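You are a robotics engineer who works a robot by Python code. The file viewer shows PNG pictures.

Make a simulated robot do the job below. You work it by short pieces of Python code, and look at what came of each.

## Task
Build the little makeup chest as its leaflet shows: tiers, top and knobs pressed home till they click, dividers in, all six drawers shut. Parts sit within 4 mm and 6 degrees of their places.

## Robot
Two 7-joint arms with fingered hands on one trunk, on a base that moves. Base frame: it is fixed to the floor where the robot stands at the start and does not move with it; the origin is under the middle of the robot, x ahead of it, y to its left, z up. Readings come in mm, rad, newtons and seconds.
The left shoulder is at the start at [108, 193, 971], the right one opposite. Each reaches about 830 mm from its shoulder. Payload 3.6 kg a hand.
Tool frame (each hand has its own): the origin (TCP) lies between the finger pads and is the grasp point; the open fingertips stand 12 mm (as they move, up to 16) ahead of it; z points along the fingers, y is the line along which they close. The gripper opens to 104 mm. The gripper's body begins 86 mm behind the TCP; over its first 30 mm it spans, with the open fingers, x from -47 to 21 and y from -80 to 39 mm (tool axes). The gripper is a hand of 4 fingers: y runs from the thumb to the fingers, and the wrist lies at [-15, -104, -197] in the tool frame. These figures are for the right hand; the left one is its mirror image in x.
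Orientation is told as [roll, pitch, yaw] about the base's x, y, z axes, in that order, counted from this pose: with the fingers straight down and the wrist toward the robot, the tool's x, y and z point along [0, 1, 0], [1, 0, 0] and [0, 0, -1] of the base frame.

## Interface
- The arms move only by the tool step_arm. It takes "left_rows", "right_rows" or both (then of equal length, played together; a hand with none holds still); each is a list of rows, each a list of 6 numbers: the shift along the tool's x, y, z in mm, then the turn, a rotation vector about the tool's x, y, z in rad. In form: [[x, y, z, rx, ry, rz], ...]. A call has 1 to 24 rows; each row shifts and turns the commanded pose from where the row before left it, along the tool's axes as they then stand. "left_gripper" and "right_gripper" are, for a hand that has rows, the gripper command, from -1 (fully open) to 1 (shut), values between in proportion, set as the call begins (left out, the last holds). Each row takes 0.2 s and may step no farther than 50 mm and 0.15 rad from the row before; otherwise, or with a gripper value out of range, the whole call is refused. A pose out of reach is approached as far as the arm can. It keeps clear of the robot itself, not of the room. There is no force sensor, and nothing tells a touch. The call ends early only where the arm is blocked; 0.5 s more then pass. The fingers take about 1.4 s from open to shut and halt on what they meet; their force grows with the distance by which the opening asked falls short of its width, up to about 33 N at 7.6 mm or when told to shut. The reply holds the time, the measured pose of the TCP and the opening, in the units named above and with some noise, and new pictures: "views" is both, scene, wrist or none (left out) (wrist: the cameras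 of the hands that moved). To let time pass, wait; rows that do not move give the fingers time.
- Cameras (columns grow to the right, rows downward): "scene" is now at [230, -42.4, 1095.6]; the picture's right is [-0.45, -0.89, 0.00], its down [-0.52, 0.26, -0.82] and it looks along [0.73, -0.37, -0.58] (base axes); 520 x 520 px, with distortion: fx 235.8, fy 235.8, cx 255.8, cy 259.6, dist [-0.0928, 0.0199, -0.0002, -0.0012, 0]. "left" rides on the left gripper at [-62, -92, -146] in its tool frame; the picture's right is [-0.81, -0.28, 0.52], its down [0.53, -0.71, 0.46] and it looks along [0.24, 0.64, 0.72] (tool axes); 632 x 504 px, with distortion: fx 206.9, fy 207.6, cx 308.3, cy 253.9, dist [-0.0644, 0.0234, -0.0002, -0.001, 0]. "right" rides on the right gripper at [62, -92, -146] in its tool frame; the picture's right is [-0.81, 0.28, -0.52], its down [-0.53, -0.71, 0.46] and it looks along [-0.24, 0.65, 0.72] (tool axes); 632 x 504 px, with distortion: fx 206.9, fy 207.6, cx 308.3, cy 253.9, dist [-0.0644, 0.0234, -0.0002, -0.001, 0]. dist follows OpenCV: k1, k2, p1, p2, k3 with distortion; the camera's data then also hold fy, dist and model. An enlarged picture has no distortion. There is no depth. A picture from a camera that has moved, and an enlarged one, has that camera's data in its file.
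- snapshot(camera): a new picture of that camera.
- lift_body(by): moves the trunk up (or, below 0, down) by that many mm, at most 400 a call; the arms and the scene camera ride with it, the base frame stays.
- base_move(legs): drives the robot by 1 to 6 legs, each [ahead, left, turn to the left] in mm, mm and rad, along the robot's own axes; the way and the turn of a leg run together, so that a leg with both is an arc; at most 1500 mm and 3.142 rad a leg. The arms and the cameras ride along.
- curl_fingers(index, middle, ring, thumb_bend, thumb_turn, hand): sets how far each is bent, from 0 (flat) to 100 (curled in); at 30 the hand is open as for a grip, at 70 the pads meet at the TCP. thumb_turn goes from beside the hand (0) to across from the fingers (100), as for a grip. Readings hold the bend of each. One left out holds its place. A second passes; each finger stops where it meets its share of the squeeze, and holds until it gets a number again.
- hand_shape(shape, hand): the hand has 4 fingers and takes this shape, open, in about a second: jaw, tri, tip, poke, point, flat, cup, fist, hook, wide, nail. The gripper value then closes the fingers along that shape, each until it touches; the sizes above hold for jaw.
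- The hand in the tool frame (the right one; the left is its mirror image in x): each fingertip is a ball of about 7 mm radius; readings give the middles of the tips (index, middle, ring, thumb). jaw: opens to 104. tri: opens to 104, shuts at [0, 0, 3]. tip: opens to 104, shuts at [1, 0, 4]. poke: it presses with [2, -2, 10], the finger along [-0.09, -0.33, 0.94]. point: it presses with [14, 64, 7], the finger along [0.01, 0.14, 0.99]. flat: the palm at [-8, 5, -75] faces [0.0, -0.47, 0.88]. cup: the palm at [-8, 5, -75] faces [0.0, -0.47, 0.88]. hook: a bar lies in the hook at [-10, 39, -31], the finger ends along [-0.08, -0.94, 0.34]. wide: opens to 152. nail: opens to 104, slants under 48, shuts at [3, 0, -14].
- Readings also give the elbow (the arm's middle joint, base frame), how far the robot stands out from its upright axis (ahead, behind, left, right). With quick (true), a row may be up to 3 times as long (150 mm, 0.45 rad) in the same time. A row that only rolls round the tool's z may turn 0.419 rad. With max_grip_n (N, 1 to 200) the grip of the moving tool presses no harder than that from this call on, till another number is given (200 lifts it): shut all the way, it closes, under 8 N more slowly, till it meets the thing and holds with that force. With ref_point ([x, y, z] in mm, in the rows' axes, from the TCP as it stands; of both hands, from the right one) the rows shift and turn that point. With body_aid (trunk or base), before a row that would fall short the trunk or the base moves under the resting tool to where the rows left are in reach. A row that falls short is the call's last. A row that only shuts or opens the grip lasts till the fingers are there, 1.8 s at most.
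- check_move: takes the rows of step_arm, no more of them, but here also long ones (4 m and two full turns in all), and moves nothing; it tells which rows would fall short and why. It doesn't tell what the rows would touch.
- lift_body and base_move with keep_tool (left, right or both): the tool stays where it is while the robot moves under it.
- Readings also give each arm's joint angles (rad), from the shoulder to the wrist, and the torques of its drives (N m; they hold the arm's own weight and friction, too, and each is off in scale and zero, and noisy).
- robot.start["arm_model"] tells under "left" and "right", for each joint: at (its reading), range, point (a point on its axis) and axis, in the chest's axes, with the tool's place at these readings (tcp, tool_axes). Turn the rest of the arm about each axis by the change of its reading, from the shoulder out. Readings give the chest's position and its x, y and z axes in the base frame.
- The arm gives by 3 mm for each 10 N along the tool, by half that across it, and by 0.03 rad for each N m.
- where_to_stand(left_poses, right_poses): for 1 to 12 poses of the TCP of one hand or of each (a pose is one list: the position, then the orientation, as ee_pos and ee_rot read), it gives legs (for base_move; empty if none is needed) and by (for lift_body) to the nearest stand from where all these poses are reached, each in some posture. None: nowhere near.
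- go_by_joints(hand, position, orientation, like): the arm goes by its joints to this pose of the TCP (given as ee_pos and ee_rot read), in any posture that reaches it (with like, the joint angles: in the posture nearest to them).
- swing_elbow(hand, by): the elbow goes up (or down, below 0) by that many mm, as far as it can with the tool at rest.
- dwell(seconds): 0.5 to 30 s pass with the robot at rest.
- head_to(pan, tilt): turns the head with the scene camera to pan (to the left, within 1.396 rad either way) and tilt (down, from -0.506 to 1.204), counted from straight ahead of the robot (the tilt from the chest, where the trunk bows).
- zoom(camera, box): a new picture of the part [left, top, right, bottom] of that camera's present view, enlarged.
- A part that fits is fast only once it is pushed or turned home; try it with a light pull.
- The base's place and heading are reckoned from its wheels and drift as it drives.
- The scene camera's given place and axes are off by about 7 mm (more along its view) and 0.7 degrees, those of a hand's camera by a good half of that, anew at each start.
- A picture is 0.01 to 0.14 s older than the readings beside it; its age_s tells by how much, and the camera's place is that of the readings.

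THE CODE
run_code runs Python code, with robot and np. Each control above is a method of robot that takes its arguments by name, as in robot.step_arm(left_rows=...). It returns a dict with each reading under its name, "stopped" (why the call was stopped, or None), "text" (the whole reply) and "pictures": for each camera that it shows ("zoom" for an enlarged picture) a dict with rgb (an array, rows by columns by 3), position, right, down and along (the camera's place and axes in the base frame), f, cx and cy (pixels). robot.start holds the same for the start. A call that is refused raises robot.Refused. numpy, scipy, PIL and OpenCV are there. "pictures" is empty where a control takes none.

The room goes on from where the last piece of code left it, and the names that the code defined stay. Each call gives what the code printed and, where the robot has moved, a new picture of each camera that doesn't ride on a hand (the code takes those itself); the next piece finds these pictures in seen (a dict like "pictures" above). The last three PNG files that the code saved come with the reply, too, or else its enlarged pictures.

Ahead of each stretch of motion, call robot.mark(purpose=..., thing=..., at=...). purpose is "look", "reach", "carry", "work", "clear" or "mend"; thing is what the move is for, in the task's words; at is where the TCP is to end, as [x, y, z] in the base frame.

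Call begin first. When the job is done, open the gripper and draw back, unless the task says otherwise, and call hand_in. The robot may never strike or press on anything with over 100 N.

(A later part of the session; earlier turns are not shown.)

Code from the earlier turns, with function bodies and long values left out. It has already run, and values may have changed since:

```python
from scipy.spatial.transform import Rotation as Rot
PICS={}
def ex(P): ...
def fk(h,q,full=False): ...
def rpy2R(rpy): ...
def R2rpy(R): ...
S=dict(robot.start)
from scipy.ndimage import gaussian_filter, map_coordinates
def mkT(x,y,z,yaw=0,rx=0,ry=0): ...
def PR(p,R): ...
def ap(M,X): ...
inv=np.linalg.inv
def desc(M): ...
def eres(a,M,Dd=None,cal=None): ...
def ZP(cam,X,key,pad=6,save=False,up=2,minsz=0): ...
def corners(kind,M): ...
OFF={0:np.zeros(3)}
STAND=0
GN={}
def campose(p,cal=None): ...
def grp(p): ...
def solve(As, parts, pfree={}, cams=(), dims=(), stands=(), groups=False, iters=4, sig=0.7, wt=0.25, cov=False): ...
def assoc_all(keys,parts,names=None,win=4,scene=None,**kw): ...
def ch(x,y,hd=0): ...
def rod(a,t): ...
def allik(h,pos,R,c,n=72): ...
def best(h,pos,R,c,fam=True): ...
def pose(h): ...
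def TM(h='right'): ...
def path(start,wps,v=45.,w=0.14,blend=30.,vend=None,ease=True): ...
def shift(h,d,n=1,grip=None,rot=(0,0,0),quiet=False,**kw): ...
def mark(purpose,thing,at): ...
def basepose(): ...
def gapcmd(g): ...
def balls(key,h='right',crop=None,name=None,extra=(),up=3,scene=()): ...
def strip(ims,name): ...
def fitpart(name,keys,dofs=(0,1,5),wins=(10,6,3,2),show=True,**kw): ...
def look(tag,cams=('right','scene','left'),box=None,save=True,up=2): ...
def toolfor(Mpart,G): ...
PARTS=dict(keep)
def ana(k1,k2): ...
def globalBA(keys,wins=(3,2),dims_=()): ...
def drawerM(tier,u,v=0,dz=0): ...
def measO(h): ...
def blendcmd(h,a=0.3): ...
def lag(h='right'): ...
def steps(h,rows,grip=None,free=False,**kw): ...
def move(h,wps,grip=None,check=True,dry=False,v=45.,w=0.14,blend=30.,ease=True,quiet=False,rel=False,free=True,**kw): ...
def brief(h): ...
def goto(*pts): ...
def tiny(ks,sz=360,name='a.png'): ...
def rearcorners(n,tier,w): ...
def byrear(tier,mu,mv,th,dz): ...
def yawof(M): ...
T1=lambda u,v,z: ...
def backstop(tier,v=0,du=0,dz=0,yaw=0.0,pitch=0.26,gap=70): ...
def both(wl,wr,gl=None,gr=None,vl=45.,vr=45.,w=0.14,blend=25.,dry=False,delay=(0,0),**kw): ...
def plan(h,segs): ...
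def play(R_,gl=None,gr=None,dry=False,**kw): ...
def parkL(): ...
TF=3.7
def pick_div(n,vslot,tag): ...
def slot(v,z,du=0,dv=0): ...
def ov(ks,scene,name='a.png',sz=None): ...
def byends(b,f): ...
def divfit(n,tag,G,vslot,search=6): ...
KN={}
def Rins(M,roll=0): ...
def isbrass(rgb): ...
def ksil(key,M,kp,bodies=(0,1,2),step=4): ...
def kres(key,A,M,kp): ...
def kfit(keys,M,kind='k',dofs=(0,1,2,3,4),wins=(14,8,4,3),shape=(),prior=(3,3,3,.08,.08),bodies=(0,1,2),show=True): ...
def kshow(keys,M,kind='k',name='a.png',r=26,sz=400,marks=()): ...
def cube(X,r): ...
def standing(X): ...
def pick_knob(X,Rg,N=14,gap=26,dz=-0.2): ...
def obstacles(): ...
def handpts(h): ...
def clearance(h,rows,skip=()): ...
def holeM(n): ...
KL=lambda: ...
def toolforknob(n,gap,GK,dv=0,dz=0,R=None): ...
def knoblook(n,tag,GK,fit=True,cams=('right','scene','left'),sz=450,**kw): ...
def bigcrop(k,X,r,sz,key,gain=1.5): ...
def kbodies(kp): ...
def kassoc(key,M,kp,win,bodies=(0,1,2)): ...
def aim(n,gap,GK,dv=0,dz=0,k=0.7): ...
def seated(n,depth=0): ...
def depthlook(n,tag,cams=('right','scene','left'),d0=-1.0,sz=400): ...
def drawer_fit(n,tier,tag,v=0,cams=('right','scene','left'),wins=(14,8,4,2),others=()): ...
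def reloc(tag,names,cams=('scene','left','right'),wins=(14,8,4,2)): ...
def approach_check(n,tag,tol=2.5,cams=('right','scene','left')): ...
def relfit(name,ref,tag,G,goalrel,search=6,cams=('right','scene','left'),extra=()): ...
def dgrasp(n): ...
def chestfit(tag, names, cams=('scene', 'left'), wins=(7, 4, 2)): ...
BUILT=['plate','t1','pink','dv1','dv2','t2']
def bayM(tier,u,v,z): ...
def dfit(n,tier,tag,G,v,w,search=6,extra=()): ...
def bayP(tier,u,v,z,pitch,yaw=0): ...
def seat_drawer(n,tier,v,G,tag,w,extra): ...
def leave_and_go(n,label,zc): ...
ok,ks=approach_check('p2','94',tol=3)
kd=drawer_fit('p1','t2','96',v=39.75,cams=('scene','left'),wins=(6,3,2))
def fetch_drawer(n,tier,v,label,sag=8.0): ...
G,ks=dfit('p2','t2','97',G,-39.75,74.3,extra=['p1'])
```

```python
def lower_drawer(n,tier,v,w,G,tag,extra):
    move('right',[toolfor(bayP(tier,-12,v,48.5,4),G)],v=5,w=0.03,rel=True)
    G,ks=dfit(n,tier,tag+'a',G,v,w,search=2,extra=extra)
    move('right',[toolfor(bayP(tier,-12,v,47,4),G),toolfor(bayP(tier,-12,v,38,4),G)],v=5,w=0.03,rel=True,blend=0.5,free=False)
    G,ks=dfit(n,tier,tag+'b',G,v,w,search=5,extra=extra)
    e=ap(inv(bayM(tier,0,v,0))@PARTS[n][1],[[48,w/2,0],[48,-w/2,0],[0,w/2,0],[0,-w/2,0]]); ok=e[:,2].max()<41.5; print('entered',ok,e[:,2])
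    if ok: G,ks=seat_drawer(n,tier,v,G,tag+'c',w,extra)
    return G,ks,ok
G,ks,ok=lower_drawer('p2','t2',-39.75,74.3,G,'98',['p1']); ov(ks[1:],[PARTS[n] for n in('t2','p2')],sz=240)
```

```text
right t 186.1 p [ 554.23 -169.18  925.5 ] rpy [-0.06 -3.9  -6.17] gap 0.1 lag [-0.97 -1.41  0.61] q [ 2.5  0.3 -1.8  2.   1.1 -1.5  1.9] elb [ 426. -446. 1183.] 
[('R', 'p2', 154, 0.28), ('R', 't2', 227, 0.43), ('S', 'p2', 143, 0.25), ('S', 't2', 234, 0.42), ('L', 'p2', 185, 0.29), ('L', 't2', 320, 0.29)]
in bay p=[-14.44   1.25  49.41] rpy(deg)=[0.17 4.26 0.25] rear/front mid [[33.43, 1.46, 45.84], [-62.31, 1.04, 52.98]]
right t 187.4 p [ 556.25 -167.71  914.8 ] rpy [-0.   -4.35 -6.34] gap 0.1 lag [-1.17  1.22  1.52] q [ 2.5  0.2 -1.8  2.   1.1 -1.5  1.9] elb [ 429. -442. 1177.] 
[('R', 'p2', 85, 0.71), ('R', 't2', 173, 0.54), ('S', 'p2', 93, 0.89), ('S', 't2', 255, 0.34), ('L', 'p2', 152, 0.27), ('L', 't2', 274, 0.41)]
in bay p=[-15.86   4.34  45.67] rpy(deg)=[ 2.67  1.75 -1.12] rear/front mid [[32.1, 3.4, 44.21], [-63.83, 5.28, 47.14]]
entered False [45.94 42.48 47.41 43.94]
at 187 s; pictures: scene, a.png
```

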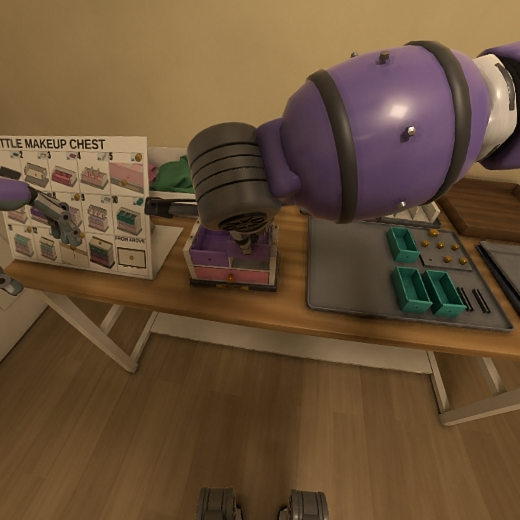

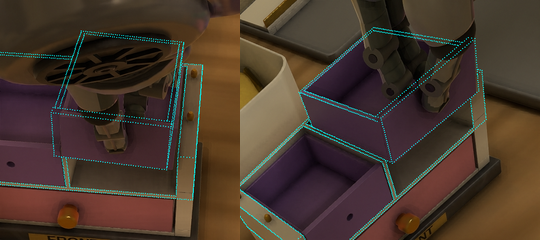

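```python
G,ks=dfit('p2','t2','99',G,-39.75,74.3,search=12,extra=['p1'])
w=74.3; print(ap(inv(bayM('t2',0,-39.75,0))@PARTS['p2'][1],[[48,w/2,0],[48,-w/2,0],[-48,w/2,0],[-48,-w/2,0]]))
ov(ks,[PARTS[n] for n in('t2','p2')],sz=380)
```

```text
[('R', 'p2', 109, 0.67), ('R', 't2', 181, 0.54), ('S', 'p2', 96, 0.92), ('S', 't2', 254, 0.38), ('L', 'p2', 172, 0.24), ('L', 't2', 274, 0.39)]
in bay p=[-15.74   4.17  45.58] rpy(deg)=[ 2.6   1.18 -0.62] rear/front mid [[32.25, 3.65, 44.59], [-63.73, 4.69, 46.57]]
[[ 32.68  40.76  46.28]
 [ 31.81 -33.46  42.91]
 [-63.29  41.8   48.26]
 [-64.16 -32.42  44.89]]
at 187 s; pictures: a.png
```

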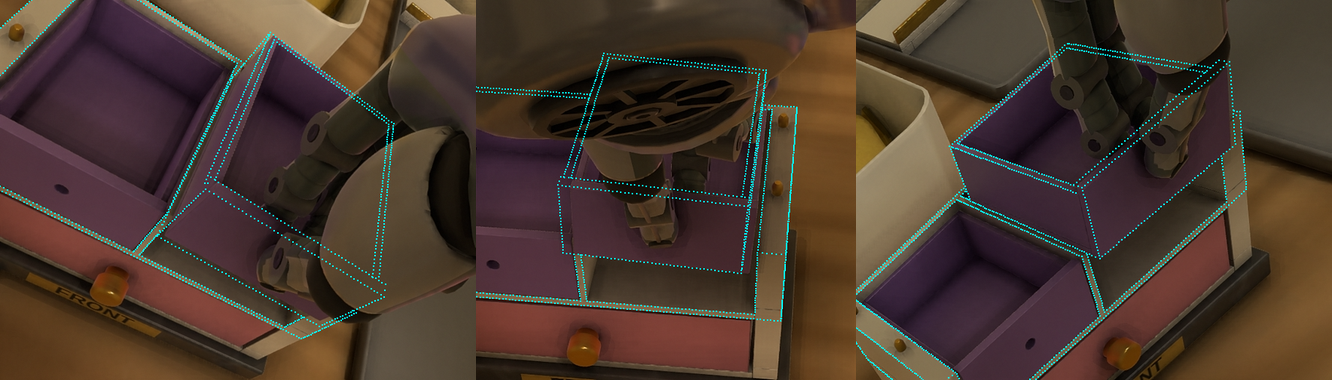

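```python
def multifit(n,ks,starts,refs):
    kind=PARTS[n][0]; res=[]
    for g_ in {grp(PICS[k]) for k in ks}: GN.pop(g_,None)
    PARTS[n]=(kind,starts[0])
    for win in (8,4,2):
        As=assoc_all(ks,PARTS,names=refs,win=win); solve(As,PARTS,{},groups=True,iters=2,sig=max(.7,win/3))
    for M in starts:
        PARTS[n]=(kind,M); o=fitpart(n,ks,dofs=range(6),wins=(9,5,3,2),show=False); res.append((o['n']*o['inl']/(0.3+o['med']),PARTS[n][1]))
    print([int(r[0]) for r in res]); PARTS[n]=(kind,max(res,key=lambda r:r[0])[1])
def dfit(n,tier,tag,G,v,w,search=3,extra=(),starts=()):
    kind=PARTS[n][0]; M=TM()@G; PARTS[n]=(kind,M); C_=np.vstack([corners(kind,M),ap(PARTS[tier][1],[[x,v+y,z] for x in(-52,52) for y in(-w/2-30,w/2+30) for z in(0,50)])])
    ks=look(tag,box=np.vstack([C_+[0,0,4],C_-[0,0,4]]),save=False); piv=PR(TM()[:3,3],M[:3,:3]); st=[M]+list(starts)
    for ax in range(3):
        for s in (-1,1):
            if search: st.append(piv@PR([0,0,0],rod(np.eye(3)[ax],np.radians(s*search)))@inv(piv)@M)
    multifit(n,ks,st,[tier]+list(extra))
    for win in (3,2):
        As=assoc_all(ks,PARTS,names=[n,tier]+list(extra),win=win); o=solve(As,PARTS,{n:list(range(6))},groups=True,iters=2)
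    print([(a['key'][0],a['part'],len(a['ids']),round(float(np.median(np.abs(eres(a,PARTS[a['part']][1])))),2)) for a in As if a['part'] in(n,tier)])
    G=inv(TM())@PARTS[n][1]; Mr=inv(bayM(tier,0,v,0))@PARTS[n][1]; print('in bay',desc(Mr),'rear/front mid',ap(Mr,[[48,0,0],[-48,0,0]]).round(2).tolist()); return G,ks
G,ks=dfit('p2','t2','100',inv(TM())@bayP('t2',-12,-38.5,39,4),-39.75,74.3,extra=['p1'],starts=[bayP('t2',-13,-38,42,1),bayP('t2',-13,-38,44,-2)])
ov(ks,[PARTS[n] for n in('t2','p2')],sz=330)
```

```text
[204, 165, 453, 141, 439, 456, 200, 327, 81]
[('R', 'p2', 110, 0.52), ('R', 't2', 187, 0.82), ('S', 'p2', 103, 0.35), ('S', 't2', 258, 0.35), ('L', 'p2', 177, 0.26), ('L', 't2', 275, 0.39)]
in bay p=[-10.66   1.81  41.44] rpy(deg)=[ 3.32 -0.15  0.28] rear/front mid [[37.34, 2.04, 41.57], [-58.65, 1.57, 41.32]]
at 187 s; pictures: a.png
```

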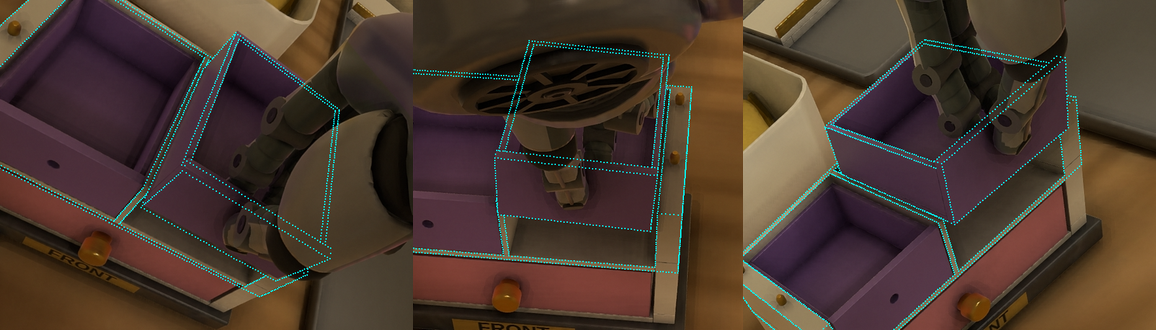

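```python
M2=PARTS['t2'][1]; u2,v2=M2[:3,0],M2[:3,1]
mark('mend','second purple drawer',pose('right')[0]-v2*3-[0,0,10])
R=pose('right')[1]
steps('right',[list(R.T@d)+[0,0,0] for d in (-v2*1.6+[0,0,1.2],-v2*1.6+[0,0,0.3],np.array([0,0,-3.]),np.array([0,0,-4.]),np.array([0,0,-4.]))]); brief('right')
G,ks=dfit('p2','t2','101',G,-39.75,74.3,extra=['p1'],starts=[bayP('t2',-12,-39.75,30,4),bayP('t2',-11,-39,38,-4)])
ov(ks[1:],[PARTS[n] for n in('t2','p2')],sz=260)
```

```text
right t 188.8 p [ 557.24 -168.92  904.8 ] rpy [-0.29 -4.3  -6.45] gap 0.1 lag [0.1  3.24 1.01] q [ 2.4  0.3 -1.8  2.   1.1 -1.5  1.9] elb [ 430. -447. 1168.] 
[145, 655, 228, 648, 104, 205, 644, 98, 661]
[('R', 'p2', 123, 0.41), ('R', 't2', 214, 0.36), ('S', 'p2', 132, 0.29), ('S', 't2', 215, 0.44), ('L', 'p2', 151, 0.19), ('L', 't2', 302, 0.28)]
in bay p=[-12.39  -0.21  29.8 ] rpy(deg)=[0.86 2.69 0.94] rear/front mid [[35.55, 0.58, 27.55], [-60.33, -0.99, 32.06]]
at 189 s; pictures: scene, a.png
```

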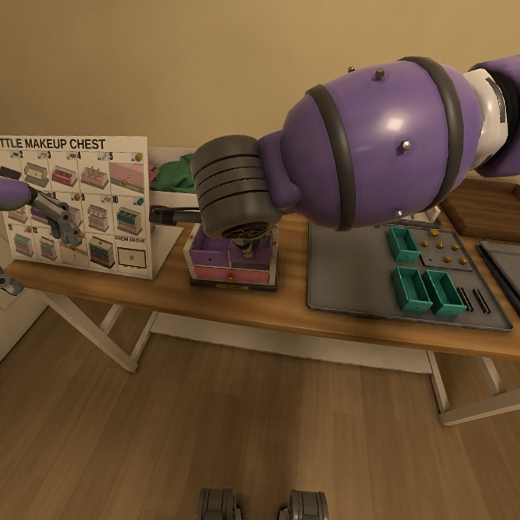

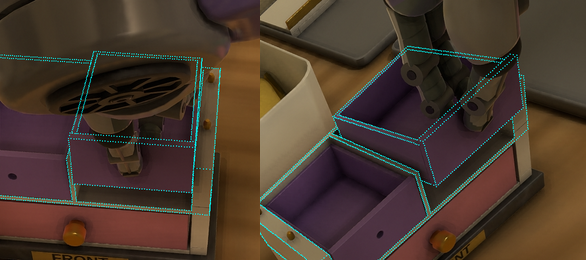

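```python
mark('work','second purple drawer',toolfor(bayP('t2',-1.3,-39.75,TF,0),G)[0])
move('right',[toolfor(bayP('t2',-9,-39.75+0.8,TF+2.0,1.2),G),toolfor(bayP('t2',-1.7,-39.75+0.8,TF+0.6,0.5),G)],v=8,w=0.03,rel=True,blend=2,free=False)
G,ks=dfit('p2','t2','102',G,-39.75,74.3,extra=['p1'],search=2)
ov(ks[1:],[PARTS[n] for n in('t2','p2')],sz=220)
```

```text
right t 190.5 p [ 566.44 -168.91  876.4 ] rpy [-1.09 -6.36 -7.37] gap 0.1 lag [-0.35  1.8  -0.18] q [ 2.4  0.2 -1.9  2.   1.  -1.5  2. ] elb [ 436. -433. 1156.] 
[212, 236, 227, 306, 250, 165, 136]
[('R', 'p2', 82, 0.37), ('R', 't2', 221, 0.14), ('S', 'p2', 66, 0.38), ('S', 't2', 124, 0.27), ('L', 'p2', 75, 0.24), ('L', 't2', 296, 0.11)]
in bay p=[-0.9  -0.34  3.32] rpy(deg)=[0.21 0.57 0.74] rear/front mid [[47.09, 0.27, 2.85], [-48.89, -0.96, 3.8]]
at 190 s; pictures: scene, a.png
```

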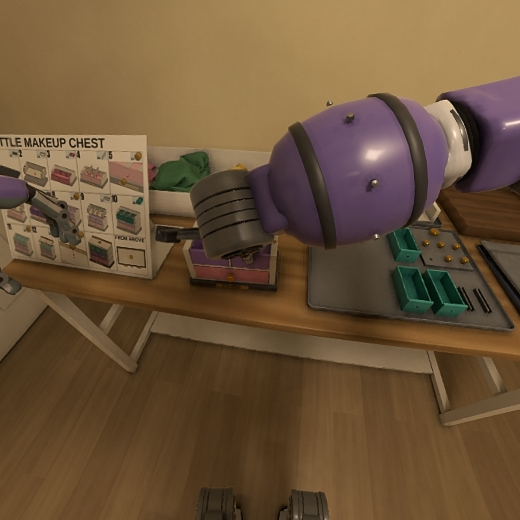

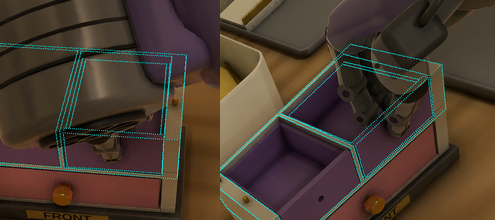

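```python
def over_knob(kn,yaw,label,first):
    g=KN[kn]; Rg=rpy2R([0,0,yaw]); p,R=pose('right'); mark('reach',label,g)
    move('right',first(p,R,g,Rg)+[(g+[0,0,38],Rg)],blend=22)
    ks=look('k'+kn,cams=('right',),box=cube(g,16),save=False)
    M=kfit(ks,standing(g),dofs=(0,1),bodies=(0,1),wins=(14,8,4)); return M[:3,3],Rg,ks,M
shift('right',[0,0,0],n=1,grip=gapcmd(25),quiet=True)
Xk,Rg,ks,M_=over_knob('k2',0.6,'knob for the left purple drawer',lambda p,R,g,Rg:[([p[0]-2,p[1],925],R),([600,-400,915],rpy2R([0,0,0.3]))])
PARTS['p2']=('d2',drawerM('t2',-1.3,-39.75)); BUILT.append('p2')
for g_ in list(GN):
    if g_[1]==S['t'] and g_[0]!='right': del GN[g_]
kc=chestfit('103',['t2','p1','p2'])
kd=drawer_fit('p2','t2','104',v=-39.75,cams=('scene','left'),wins=(5,3,2),others=['p1'])
print(desc(inv(drawerM('t2',0,39.75))@PARTS['p1'][1]))
ov(kd,[PARTS[n] for n in('t2','p1','p2')],sz=280); kshow(ks,M_,name='b.png',sz=200)
```

```text
right t 195.1 p [ 645.27 -646.48  845.2 ] rpy [ 0.17 -0.06 34.28] gap 26.8 lag [-1.53  1.14 -0.  ] q [ 2.2  1.2 -1.8  1.1  2.2 -0.9 -0.8] elb [ 284. -671. 1088.] 
no knob edges
chest p=[ 616.47 -132.17  799.95] rpy(deg)=[ 0.    0.   -3.22] med 0.95
p2 rel p=[-1.54  0.21  0.  ] rpy(deg)=[0.   0.   0.37] med 0.29 inl 0.93 n 1968 | t2 p=[ 615.9  -133.84  843.95] rpy(deg)=[ 0.    0.   -4.26]
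p=[-1.49 -0.25  0.  ] rpy(deg)=[0.   0.   0.08]
at 195 s; pictures: scene, a.png, b.png
```

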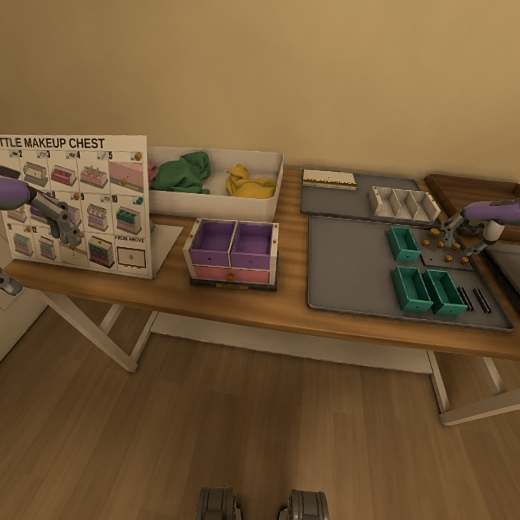

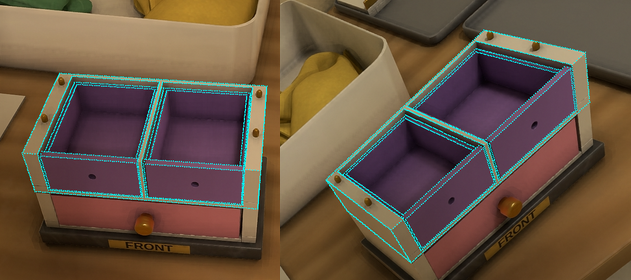

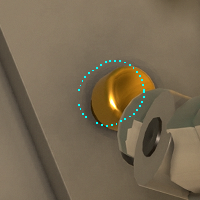

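```python
import inspect
GREY=False
def kassoc(key,M,kp,win,bodies=(0,1,2)):
    p=PICS[key]
    if 'sm' not in p: p['sm']=[gaussian_filter(p['rgb'][...,i].astype(np.float32),0.8) for i in range(3)]
    s=np.arange(-win-6,win+6.01,0.5); out=[]
    for i,a,b,t,q,n in ksil(key,M,kp,bodies,step=2.5):
        Q=q+s[:,None]*n
        if Q.min()<1 or Q[:,0].max()>p['rgb'].shape[1]-2 or Q[:,1].max()>p['rgb'].shape[0]-2: continue
        pr=np.stack([map_coordinates(c,[Q[:,1],Q[:,0]],order=1) for c in p['sm']],-1); r_,g_,b_=pr.T; r_=r_+1e-3; br=(b_<0.36*r_)&(r_>25); fing=(g_>(0.93 if GREY else 0.8)*r_)&(b_>0.5*r_)
        ch_=pr/(pr.sum(1,keepdims=True)+10); g=np.zeros(len(s)); g[1:-1]=np.linalg.norm(ch_[2:]-ch_[:-2],axis=1)*250+np.linalg.norm(pr[2:]-pr[:-2],axis=1)*0.3; bestj=None;bs=0
        for j in range(10,len(s)-11):
            if g[j]>2.5 and g[j]>=g[j-1] and g[j]>=g[j+1] and br[j-9:j-4].mean()>0.5 and fing[j+3:j+11].mean()<0.3 and (b_/r_)[j+4:j+9].mean()>(b_/r_)[j-9:j-4].mean()+0.03:
                sc=np.sqrt(g[j])*np.exp(-0.5*(s[j]/(win*.7))**2)
                if sc>bs: bs,bestj=sc,j
        if bestj is None: continue
        j=bestj; den=g[j-1]-2*g[j]+g[j+1]; off=s[j]+(0.25*(g[j-1]-g[j+1])/den if den<-1e-6 else 0); out.append((i,a,b,t,q+off*n,n))
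    return out
def findknob(kn,kind='k'):
    global GREY
    g=KN[kn]; ks=look('k'+kn,cams=('right','scene'),box=cube(g,18),save=False); GREY=True; out=[]
    for k in ks: out.append(kfit([k],standing(g),kind,dofs=(0,1),bodies=(0,1),wins=(24,14,8,4),prior=(5,5,5,.1,.1)))
    GREY=False; kshow(ks[:1],out[0],kind,name='b.png',sz=200); print([M[:3,3]-g for M in out]); return out[0][:3,3]
Xk=findknob('k2')
```

```text
knob fit [('Rkk2', 76, 0, 0.27)] dx [2.37 2.8  0.  ] [0. 0.]
knob fit [('Skk2', 104, 0, 0.51)] dx [-0.42  0.2   0.  ] [0. 0.]
[array([ 2.37, -2.8 ,  0.  ]), array([-0.42, -0.2 ,  0.  ])]
at 195 s; pictures: b.png
```

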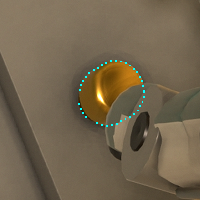

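```python
p,R=pose('right')
ks=look('105',cams=('right','scene'),box=np.vstack([cube(p,30),cube(KN['k2'],30)]),save=False)
strip([balls(k,up=2,extra=[(KN[n]-[0,0,5],7.4) for n in('k2','k3','k5')]) for k in ks],'a.png')
print(S['right_ee_pos'],S['right_ee_rot'],OFF[STAND]); q=np.array(S['right_joint angles']); P,Rr=fk('right',q); Rc=np.array(S['chest axes']).T; print('fk',np.array(S['chest position'])+Rc@P,R2rpy(Rc@Rr))
```

```text
[643.3, -638.1, 845.2] [0.003, -0.001, 0.609] [ 8.78 -1.58 -0.01]
fk [ 643.66 -638.26  845.86] [ 0.   -0.    0.61]
at 195 s; pictures: a.png
```

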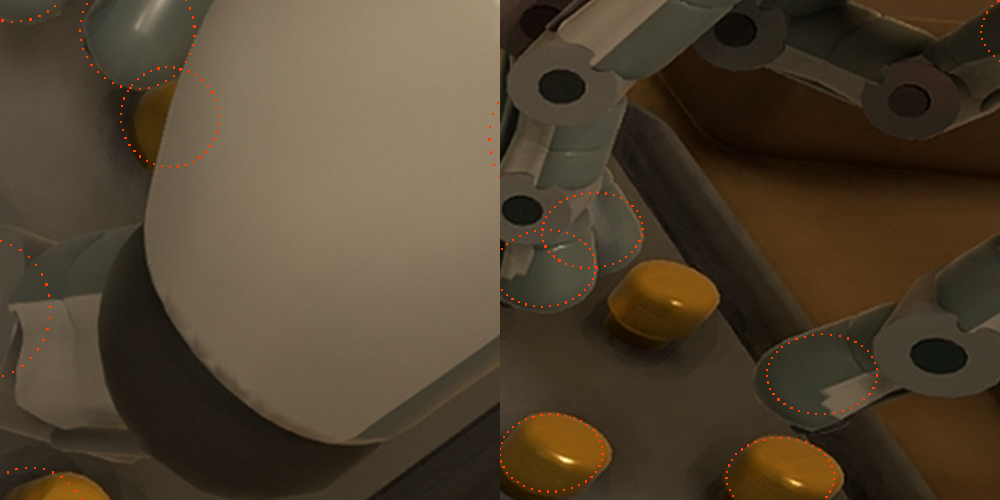

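```python
k=ZP('right',np.vstack([corners(*PARTS[n]) for n in('g3','g2','g1')]),'R106')
g_=grp(PICS['R106']); print(g_,GN.get(g_)); GSIG=[2,0.01]
for win in (12,6,3,2):
    As=assoc_all(['R106'],PARTS,names=['g1','g2','g3'],win=win); o=solve(As,PARTS,{},groups=True,iters=2,sig=max(.7,win/3))
print(o['n'],o['med'],GN[g_][:3],np.degrees(GN[g_][3:]),campose(PICS['R106'])[1]@GN[g_][:3]); GSIG=[0.7,0.002]
Xk2=findknob('k2'); del GN[g_]
p_=PICS['R106']; Tc=inv(measO('right')); print(ap(Tc,p_['position']),Tc[:3,:3]@p_['along'],Tc[:3,:3]@p_['right'])
for kk_ in ('R61','R25','R7_h','R78'):
    p_=PICS[kk_]; st=p_['st']; Tc=inv(PR(st['right_ee_pos'],rpy2R(st['right_ee_rot']))); print(kk_,ap(Tc,p_['position']),np.round(Tc[:3,:3]@p_['along'],4),p_['age_s'])
print([(g,np.round(GN[g][:3],1).tolist(),np.round(np.degrees(GN[g][3:]),2).tolist()) for g in GN if g[0]=='right' and g[1]>150])
```

```text
('right', 195.1) None
566 0.15642411216905888 [-1.5  -0.89  0.01] [-0.11 -0.15  0.06] [-0.76  1.53 -0.36]
knob fit [('Rkk2', 78, 0, 0.27)] dx [0.53 1.34 0.  ] [0. 0.]
knob fit [('Skk2', 104, 0, 0.47)] dx [-0.41  0.19  0.  ] [0. 0.]
[array([ 0.53, -1.34,  0.  ]), array([-0.41, -0.19,  0.  ])]
[  62.26  -91.46 -147.11] [-0.24  0.65  0.72] [-0.81  0.27 -0.52]
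R61 [  61.72  -93.19 -146.13] [-0.24  0.65  0.72] 0.044
R25 [  63.12  -94.31 -144.63] [-0.24  0.64  0.73] 0.043
R7_h [  62.07  -92.98 -146.64] [-0.24  0.65  0.72] 0.045
R78 [  63.04  -92.69 -146.96] [-0.24  0.65  0.72] 0.049
[(('right', 157.2), [0.1, 0.4, -0.1], [0.05, 0.02, 0.12]), (('right', 158.3), [-0.9, -1.7, -0.3], [-0.03, 0.11, 0.09]), (('right', 159.3), [-0.7, -1.5, 0.3], [0.13, -0.01, 0.11]), (('right', 160.2), [-0.2, -0.9, 1.0], [0.12, -0.15, 0.26]), (('right', 161.1), [-0.6, -0.2, 1.1], [0.22, -0.05, 0.27]), (('right', 161.8), [0.9, -0.7, 1.0], [0.14, -0.09, 0.26]), (('right', 162.9), [0.7, -1.0, -1.5], [-0.07, -0.24, 0.17]), (('right', 172.8), [-0.2, 0.5, 1.0], [0.07, -0.07, -0.09]), (('right', 174.2), [-0.9, 0.2, -0.1], [0.09, -0.02, -0.17]), (('right', 175.6), [-0.8, -0.2, -0.1], [0.12, -0.08, -0.1]), (('right', 185.2), [-0.7, 1.3, -0.1], [-0.01, -0.02, 0.0]), (('right', 186.1), [-0.7, 0.6, 0.3], [0.06, -0.07, -0.06]), (('right', 187.4), [-1.0, 0.4, -0.3], [-0.02, 0.03, -0.08]), (('right', 188.8), [-0.7, 0.8, -0.8], [0.0, -0.11, 0.01]), (('right', 190.5), [-1.2, 0.8, -0.3], [0.05, -0.01, 0.03])]
at 195 s; pictures: b.png
```

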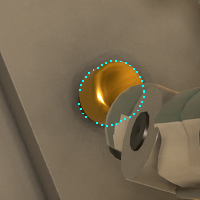

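```python
import inspect, types
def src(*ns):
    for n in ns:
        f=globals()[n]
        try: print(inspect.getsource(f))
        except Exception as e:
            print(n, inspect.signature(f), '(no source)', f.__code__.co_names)
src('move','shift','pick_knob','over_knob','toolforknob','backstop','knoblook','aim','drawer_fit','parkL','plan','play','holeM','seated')
print(KN, Rg)
print(pose('right'), pose('left'))
```

```text
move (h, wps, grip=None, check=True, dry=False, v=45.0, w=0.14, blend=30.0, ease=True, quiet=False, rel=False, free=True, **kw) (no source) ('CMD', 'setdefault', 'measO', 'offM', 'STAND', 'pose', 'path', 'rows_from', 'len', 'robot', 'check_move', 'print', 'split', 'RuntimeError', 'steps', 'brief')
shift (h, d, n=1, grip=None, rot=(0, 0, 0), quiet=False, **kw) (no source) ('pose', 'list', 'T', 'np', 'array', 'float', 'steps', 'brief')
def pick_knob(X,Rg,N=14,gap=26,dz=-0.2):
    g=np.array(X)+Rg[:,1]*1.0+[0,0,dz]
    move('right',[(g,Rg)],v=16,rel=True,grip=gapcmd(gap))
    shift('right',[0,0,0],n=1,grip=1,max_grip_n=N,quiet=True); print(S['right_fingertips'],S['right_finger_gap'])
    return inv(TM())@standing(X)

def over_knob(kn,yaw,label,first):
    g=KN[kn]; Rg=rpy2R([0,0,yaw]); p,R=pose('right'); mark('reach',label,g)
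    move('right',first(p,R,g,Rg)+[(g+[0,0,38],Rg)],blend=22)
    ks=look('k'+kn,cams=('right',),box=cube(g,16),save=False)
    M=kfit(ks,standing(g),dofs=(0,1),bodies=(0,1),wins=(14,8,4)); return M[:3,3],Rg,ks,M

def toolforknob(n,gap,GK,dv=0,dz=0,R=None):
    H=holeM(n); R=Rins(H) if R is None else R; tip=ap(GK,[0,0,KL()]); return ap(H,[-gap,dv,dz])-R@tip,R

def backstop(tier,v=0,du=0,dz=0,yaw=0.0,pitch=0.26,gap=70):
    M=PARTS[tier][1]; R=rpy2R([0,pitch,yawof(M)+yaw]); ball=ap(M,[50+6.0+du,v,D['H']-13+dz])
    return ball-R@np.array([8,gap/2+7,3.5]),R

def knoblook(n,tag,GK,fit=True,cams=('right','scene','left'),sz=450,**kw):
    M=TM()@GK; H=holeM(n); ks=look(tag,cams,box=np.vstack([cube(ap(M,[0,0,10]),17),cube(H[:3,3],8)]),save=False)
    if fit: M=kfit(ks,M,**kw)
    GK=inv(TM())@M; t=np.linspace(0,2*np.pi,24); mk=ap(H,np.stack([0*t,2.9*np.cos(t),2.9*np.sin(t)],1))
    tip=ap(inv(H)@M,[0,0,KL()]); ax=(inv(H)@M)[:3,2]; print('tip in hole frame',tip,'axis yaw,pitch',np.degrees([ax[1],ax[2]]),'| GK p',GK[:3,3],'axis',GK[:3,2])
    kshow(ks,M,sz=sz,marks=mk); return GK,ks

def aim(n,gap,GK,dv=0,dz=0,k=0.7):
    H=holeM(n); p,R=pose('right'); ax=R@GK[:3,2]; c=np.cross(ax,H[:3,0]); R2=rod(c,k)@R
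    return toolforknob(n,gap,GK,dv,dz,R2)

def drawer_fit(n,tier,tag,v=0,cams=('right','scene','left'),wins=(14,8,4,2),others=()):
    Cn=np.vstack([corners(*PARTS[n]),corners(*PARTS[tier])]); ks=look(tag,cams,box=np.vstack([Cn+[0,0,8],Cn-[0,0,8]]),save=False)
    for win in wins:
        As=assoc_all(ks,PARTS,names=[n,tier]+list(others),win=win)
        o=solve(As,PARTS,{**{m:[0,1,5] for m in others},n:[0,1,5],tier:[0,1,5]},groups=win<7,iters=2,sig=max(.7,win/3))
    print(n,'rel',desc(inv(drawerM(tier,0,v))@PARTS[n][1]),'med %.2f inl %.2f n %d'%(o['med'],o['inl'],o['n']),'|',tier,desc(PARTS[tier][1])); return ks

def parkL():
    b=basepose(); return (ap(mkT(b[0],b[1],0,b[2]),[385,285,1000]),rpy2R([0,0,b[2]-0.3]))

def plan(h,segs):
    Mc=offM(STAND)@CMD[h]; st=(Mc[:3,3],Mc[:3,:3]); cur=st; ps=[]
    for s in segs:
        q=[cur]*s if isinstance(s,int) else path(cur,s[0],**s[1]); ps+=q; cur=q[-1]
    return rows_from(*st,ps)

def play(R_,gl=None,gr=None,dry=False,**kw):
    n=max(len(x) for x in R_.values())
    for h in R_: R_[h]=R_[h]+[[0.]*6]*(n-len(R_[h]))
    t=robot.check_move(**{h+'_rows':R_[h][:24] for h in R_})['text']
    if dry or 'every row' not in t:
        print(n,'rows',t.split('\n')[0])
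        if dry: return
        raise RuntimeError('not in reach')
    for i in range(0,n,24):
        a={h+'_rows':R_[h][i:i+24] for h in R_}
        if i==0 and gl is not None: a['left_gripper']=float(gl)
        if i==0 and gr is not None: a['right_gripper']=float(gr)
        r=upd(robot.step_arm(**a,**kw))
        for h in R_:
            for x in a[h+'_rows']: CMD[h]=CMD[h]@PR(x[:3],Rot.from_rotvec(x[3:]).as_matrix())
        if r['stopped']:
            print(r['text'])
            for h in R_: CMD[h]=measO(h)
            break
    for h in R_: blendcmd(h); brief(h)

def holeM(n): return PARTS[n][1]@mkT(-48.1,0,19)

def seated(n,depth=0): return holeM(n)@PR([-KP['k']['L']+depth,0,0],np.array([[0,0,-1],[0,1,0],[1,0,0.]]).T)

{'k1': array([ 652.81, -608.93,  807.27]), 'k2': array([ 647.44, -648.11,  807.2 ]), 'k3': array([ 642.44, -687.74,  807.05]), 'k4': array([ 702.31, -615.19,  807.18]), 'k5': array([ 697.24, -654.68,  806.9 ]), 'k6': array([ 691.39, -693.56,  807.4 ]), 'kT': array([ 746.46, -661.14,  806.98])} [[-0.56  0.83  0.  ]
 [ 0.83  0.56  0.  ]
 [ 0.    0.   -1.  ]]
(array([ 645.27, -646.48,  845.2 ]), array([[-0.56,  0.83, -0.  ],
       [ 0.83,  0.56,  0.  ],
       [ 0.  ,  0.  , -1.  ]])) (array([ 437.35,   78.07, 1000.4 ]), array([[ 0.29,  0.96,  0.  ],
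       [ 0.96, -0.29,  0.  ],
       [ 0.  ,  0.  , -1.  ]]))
at 195 s; pictures: none, as the robot has not moved
```

```python
GK=pick_knob(KN['k2']+[0.3,-0.8,0],Rg)
print(pose('right')[0], desc(GK))
ks=look('k2g',cams=('right','scene'),box=cube(KN['k2'],22),save=False)
kshow(ks,TM()@GK,sz=420)
```

```text
right t 196.3 p [ 649.54 -649.02  807.3 ] rpy [ 0.11 -0.11 34.28] gap 27.1 lag [-0.41  0.38  0.2 ] q [ 2.1  1.1 -1.9  1.1  2.2 -0.8 -0.9] elb [ 296. -665. 1078.] 
[[8.9, 7.3, 5.0], [-8.0, 8.6, 4.2], [-25.2, -7.5, -54.9], [-0.2, -15.0, 3.9]] 5.3
[ 650.04 -648.83  807.7 ] p=[ 1.23 -1.94  0.49] rpy(deg)=[ -0.16  -0.03 124.28]
at 198 s; pictures: scene, a.png
```

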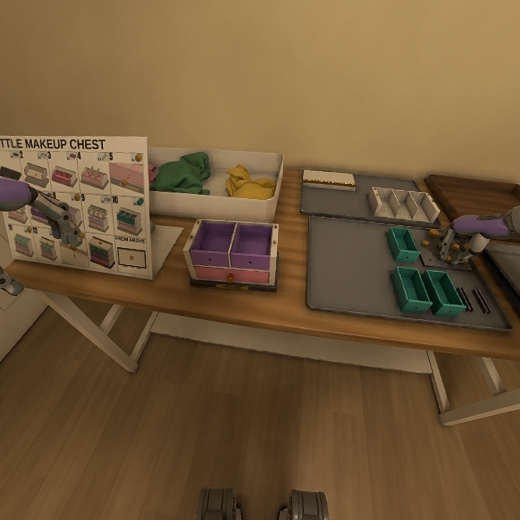

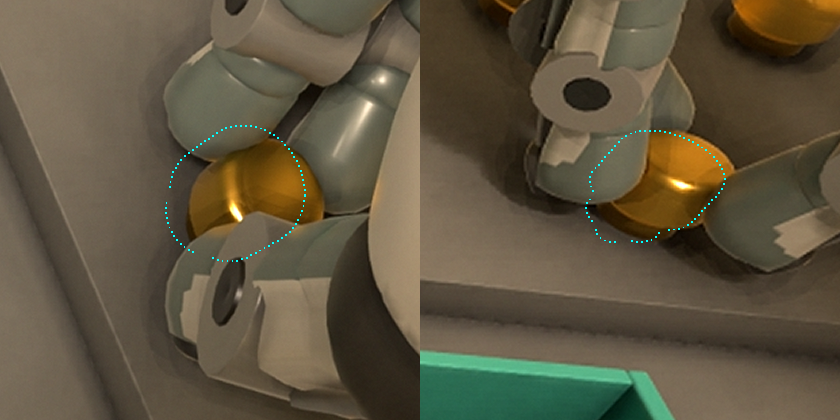

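```python
def circ():
    T=np.array(S['right_fingertips'])[[0,1,3],:2]; A=2*(T[1:]-T[0]); b=(T[1:]**2).sum(1)-(T[0]**2).sum(); c=np.linalg.solve(A,b); return c,np.linalg.norm(T[0]-c)
print(circ())
GK[:2,3]=circ()[0]
n='p2'; tier='t2'; v=-39.75
a,Ra=toolforknob(n,14,GK); u=holeM(n)[:3,0]; print(a,Ra,u)
pb,Rb=backstop(tier,v,du=7); print(pb)
from scipy.spatial.transform import Slerp
def slerp(R0,R1,t): return Slerp([0,1],Rot.from_matrix([R0,R1]))(t).as_matrix()
p,R=pose('right')
def knobplans(n,tier,v,GK,via=[570,-400,900]):
    p,R=pose('right'); a,Ra=toolforknob(n,14,GK); u=holeM(n)[:3,0]; pb,Rb=backstop(tier,v,du=7)
    rr=plan('right',[([(p+[0,0,20],R)],dict(v=10,w=0.14,blend=5)),([(p+[0,0,55],R),(via,slerp(R,Ra,0.55)),(a-u*14+[0,-10,40],Ra),(a,Ra)],dict(v=45,w=0.14,blend=25))])
    rl=plan('left',[([([490,-50,1000],rpy2R([0,0.1,-0.2])),(pb+[0,0,80],Rb),(pb,Rb)],dict(v=40,w=0.14,blend=25))])
    return rr,rl
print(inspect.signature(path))
rr,rl=knobplans(n,tier,v,GK); print(len(rr),len(rl)); clearance('right',rr); clearance('left',rl)
play({'left':rl,'right':rr},dry=True)
print([o[0] for o in obstacles()])
```

```text
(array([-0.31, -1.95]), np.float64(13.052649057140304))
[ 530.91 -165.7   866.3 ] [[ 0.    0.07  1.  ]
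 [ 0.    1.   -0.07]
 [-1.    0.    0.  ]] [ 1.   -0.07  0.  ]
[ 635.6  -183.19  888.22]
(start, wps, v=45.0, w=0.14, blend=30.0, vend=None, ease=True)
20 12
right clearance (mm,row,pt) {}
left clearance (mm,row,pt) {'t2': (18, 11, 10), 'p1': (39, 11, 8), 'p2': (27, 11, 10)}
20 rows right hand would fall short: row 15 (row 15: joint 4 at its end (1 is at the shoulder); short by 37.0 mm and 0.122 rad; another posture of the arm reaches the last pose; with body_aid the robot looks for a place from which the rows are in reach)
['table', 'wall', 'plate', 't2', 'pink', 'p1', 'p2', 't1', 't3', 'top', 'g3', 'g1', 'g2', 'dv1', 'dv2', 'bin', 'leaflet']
at 198 s; pictures: scene
```

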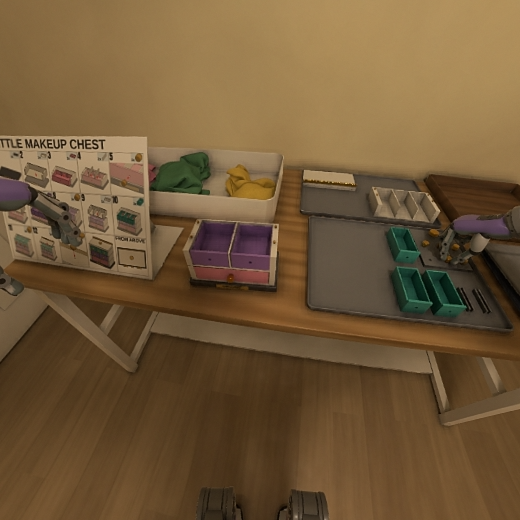

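```python
def knobplans(n,tier,v,GK,roll,via=[570,-400,900],lift=55):
    p,R=pose('right'); a,Ra=toolforknob(n,14,GK,R=Rins(holeM(n),roll)); u=holeM(n)[:3,0]; pb,Rb=backstop(tier,v,du=7)
    rr=plan('right',[([(p+[0,0,14],R)],dict(v=10,w=0.14,blend=5,ease=False)),([(p+[0,0,lift],R),(via,slerp(R,Ra,0.55)),(a-u*14+[0,-10,25],Ra),(a,Ra)],dict(v=45,w=0.14,blend=25))])
    rl=plan('left',[([([490,-50,1000],rpy2R([0,0.1,-0.2])),(pb+[0,0,80],Rb),(pb,Rb)],dict(v=40,w=0.14,blend=25))])
    return rr,rl
for roll in (0.3,0.6,0.9,1.2,1.57):
    rr,rl=knobplans('p2','t2',-39.75,GK,roll); print('roll',roll); clearance('right',rr); play({'right':rr},dry=True)
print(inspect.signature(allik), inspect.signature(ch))
c0=ch(*basepose())
for roll in (0,0.3,0.6,0.9,1.2,1.57):
    out=[]
    for (vv,zz) in ((-39.75,0),(39.75,0),(-53,44),(53,44)):
        H=PARTS['t2'][1]@mkT(-49.4,vv,TF+19+zz); R_=Rins(H,roll); out.append(best('right',ap(H,[-45,0,0]),R_,c0))
    print(roll,out)
print([j['range'] for j in robot.start['arm_model']['right']['joints']] if 'joints' in robot.start['arm_model']['right'] else robot.start['arm_model']['right'])
```

```text
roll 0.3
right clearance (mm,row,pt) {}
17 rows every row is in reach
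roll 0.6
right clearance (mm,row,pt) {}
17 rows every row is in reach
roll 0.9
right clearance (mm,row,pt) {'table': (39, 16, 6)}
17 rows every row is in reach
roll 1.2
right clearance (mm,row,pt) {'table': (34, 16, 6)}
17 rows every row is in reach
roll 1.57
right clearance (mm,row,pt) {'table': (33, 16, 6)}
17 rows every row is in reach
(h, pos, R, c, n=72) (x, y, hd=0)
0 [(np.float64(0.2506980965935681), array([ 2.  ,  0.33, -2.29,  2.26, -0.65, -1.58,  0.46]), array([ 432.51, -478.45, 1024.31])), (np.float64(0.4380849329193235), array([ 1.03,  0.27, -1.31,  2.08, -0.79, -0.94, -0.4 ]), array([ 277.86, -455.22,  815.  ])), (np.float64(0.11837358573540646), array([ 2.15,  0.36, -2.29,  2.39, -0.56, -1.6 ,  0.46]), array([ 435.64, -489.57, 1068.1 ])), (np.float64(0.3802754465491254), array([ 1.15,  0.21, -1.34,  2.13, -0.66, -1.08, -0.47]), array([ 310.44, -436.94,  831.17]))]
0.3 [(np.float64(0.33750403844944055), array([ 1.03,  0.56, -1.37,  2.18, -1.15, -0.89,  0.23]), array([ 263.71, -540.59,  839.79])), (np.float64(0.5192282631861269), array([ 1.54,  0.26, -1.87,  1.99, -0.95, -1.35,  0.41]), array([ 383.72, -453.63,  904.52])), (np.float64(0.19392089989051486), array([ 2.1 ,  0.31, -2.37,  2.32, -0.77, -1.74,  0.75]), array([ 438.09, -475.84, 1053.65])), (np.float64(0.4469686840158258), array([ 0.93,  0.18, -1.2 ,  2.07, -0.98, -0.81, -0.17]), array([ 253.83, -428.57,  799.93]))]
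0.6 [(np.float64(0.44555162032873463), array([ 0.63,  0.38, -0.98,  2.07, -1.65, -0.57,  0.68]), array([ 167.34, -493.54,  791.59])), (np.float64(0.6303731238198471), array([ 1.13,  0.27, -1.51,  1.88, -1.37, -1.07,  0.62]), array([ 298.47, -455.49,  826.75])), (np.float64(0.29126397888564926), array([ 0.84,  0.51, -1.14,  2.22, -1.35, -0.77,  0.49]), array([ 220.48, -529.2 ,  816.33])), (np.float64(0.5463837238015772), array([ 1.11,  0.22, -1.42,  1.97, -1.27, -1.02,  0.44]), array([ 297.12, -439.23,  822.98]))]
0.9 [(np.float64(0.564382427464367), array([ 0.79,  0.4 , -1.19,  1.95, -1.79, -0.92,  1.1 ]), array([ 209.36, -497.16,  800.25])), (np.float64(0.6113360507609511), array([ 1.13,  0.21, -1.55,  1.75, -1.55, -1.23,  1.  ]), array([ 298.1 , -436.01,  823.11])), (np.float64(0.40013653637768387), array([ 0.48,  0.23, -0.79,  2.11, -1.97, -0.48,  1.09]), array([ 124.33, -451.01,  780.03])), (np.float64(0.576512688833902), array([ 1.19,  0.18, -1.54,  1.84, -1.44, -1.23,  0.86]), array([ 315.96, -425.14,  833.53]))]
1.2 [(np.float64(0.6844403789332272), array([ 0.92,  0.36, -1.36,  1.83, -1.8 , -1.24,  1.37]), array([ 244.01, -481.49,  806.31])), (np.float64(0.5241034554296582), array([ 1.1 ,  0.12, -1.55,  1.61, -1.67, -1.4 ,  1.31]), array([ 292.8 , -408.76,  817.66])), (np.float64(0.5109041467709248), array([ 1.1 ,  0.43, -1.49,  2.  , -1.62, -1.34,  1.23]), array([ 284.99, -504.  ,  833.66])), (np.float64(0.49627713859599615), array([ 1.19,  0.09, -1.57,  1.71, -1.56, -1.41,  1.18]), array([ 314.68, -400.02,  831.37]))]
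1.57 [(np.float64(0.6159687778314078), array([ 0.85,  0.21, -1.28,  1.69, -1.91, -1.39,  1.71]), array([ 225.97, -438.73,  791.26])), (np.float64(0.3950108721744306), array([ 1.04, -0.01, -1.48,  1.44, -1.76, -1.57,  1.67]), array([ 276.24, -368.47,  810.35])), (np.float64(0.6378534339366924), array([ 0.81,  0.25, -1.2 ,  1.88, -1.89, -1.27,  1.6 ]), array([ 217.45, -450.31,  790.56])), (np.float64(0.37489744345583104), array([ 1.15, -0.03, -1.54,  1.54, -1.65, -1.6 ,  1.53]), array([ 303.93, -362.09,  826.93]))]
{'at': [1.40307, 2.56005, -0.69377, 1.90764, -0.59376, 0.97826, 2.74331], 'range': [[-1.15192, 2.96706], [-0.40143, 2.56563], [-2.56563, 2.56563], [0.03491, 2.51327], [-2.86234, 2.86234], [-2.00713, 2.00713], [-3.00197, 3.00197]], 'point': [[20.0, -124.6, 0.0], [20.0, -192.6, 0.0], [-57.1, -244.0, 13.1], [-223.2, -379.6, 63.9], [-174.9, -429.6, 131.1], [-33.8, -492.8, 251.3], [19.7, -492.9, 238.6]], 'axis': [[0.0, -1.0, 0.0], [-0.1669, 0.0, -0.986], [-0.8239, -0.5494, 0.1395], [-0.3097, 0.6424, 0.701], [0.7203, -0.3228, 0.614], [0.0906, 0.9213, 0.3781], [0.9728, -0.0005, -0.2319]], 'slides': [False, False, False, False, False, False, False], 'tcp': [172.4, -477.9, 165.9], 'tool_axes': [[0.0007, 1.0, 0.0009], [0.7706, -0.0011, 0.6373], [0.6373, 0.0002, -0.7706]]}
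at 198 s; pictures: scene
```

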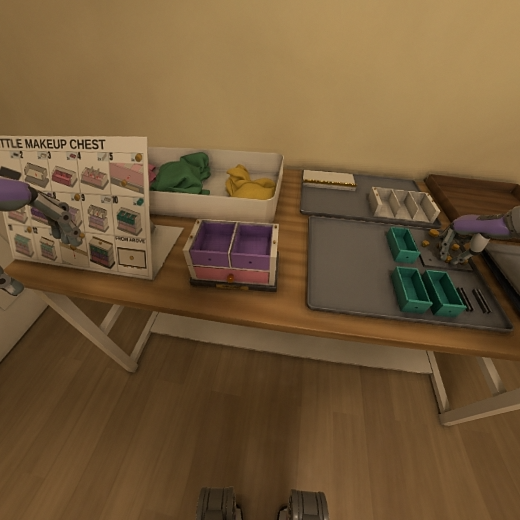

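```python
ROLL=0.45
n='p2'; tier='t2'; v=-39.75
rr,rl=knobplans(n,tier,v,GK,ROLL); clearance('right',rr); clearance('left',rl)
mark('carry','knob for the right purple drawer',toolforknob(n,-4,GK,R=Rins(holeM(n),ROLL))[0])
play({'left':rl,'right':rr},gl=gapcmd(70))
print(circ(), S['right_finger_gap'])
ks=drawer_fit(n,tier,'p2k0',v,others=('t1',))
GK,ks=knoblook(n,'p2k1',GK)
```

```text
right clearance (mm,row,pt) {}
left clearance (mm,row,pt) {'t2': (18, 11, 10), 'p1': (39, 11, 8), 'p2': (27, 11, 10)}
left t 201.5 p [ 636.2  -181.96  889.4 ] rpy [-0.17 14.9  -4.1 ] gap 72.4 lag [0.42 0.87 0.82] q [ 2.   0.4 -1.3  1.5  1.1 -1.5  1. ] elb [ 422.   84. 1062.] 
right t 201.5 p [ 531.68 -164.24  865.8 ] rpy [-89.9  -25.95  86.31] gap 4.3 lag [ 0.54  1.05 -0.98] q [ 1.5  0.5 -1.9  2.1 -1.1 -1.3  0.7] elb [ 360. -521.  917.] 
(array([-0.66, -0.75]), np.float64(11.807636959784825)) 4.3
p2 rel p=[-1.41 -0.98  0.  ] rpy(deg)=[0.   0.   0.06] med 0.27 inl 0.89 n 1611 | t2 p=[ 616.52 -135.18  843.95] rpy(deg)=[ 0.    0.   -4.24]
knob fit [('Rp2k1', 42, 0, 0.62), ('Sp2k1', 31, 0, 0.95), ('Lp2k1', 75, 26, 0.38)] dx [1.12 0.85 1.72] [ 2. -3.]
tip in hole frame [-12.49   3.69  -0.86] axis yaw,pitch [ 0.61 -3.58] | GK p [-1.93 -1.39  2.22] axis [ 0.06 -0.03  1.  ]
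at 201 s; pictures: scene, a.png
```

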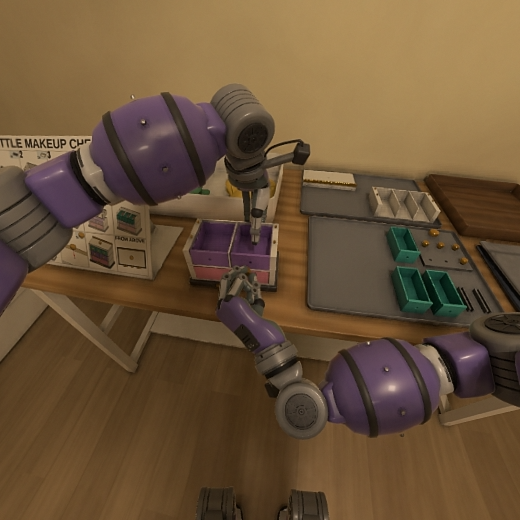

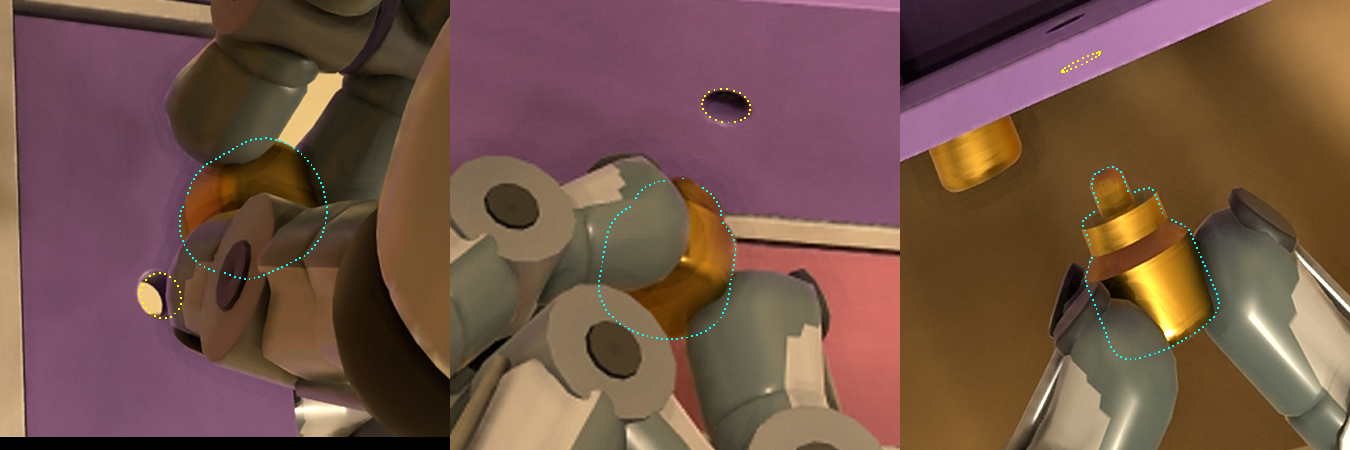

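```python
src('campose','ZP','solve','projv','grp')
for k in ('Lp2k0','Lp2k1','Rp2k0','Rp2k1','Sp2k0','Sp2k1'):
    P_=PICS[k]; print(k,{a:(np.round(b,3).tolist() if not isinstance(b,str) and np.size(b)<10 else '..') for a,b in P_.items()})
```

```text
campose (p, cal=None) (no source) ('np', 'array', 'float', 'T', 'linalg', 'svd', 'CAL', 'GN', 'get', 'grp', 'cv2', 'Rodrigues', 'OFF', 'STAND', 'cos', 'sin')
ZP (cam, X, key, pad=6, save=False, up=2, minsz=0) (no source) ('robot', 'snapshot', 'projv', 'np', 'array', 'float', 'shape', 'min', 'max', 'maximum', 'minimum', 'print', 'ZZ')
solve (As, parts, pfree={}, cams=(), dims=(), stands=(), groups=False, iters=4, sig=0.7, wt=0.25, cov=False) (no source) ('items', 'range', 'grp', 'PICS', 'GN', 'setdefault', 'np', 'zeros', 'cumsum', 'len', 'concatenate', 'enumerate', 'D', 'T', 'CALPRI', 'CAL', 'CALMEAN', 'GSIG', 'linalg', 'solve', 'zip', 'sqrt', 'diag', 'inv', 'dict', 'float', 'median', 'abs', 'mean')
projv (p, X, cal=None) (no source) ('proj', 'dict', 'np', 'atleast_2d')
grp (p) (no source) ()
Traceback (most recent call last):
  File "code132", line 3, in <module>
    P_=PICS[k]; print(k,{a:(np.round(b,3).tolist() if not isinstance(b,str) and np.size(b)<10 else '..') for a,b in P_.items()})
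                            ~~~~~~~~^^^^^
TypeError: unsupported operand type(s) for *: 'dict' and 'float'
at 201 s; pictures: none, as the robot has not moved
```

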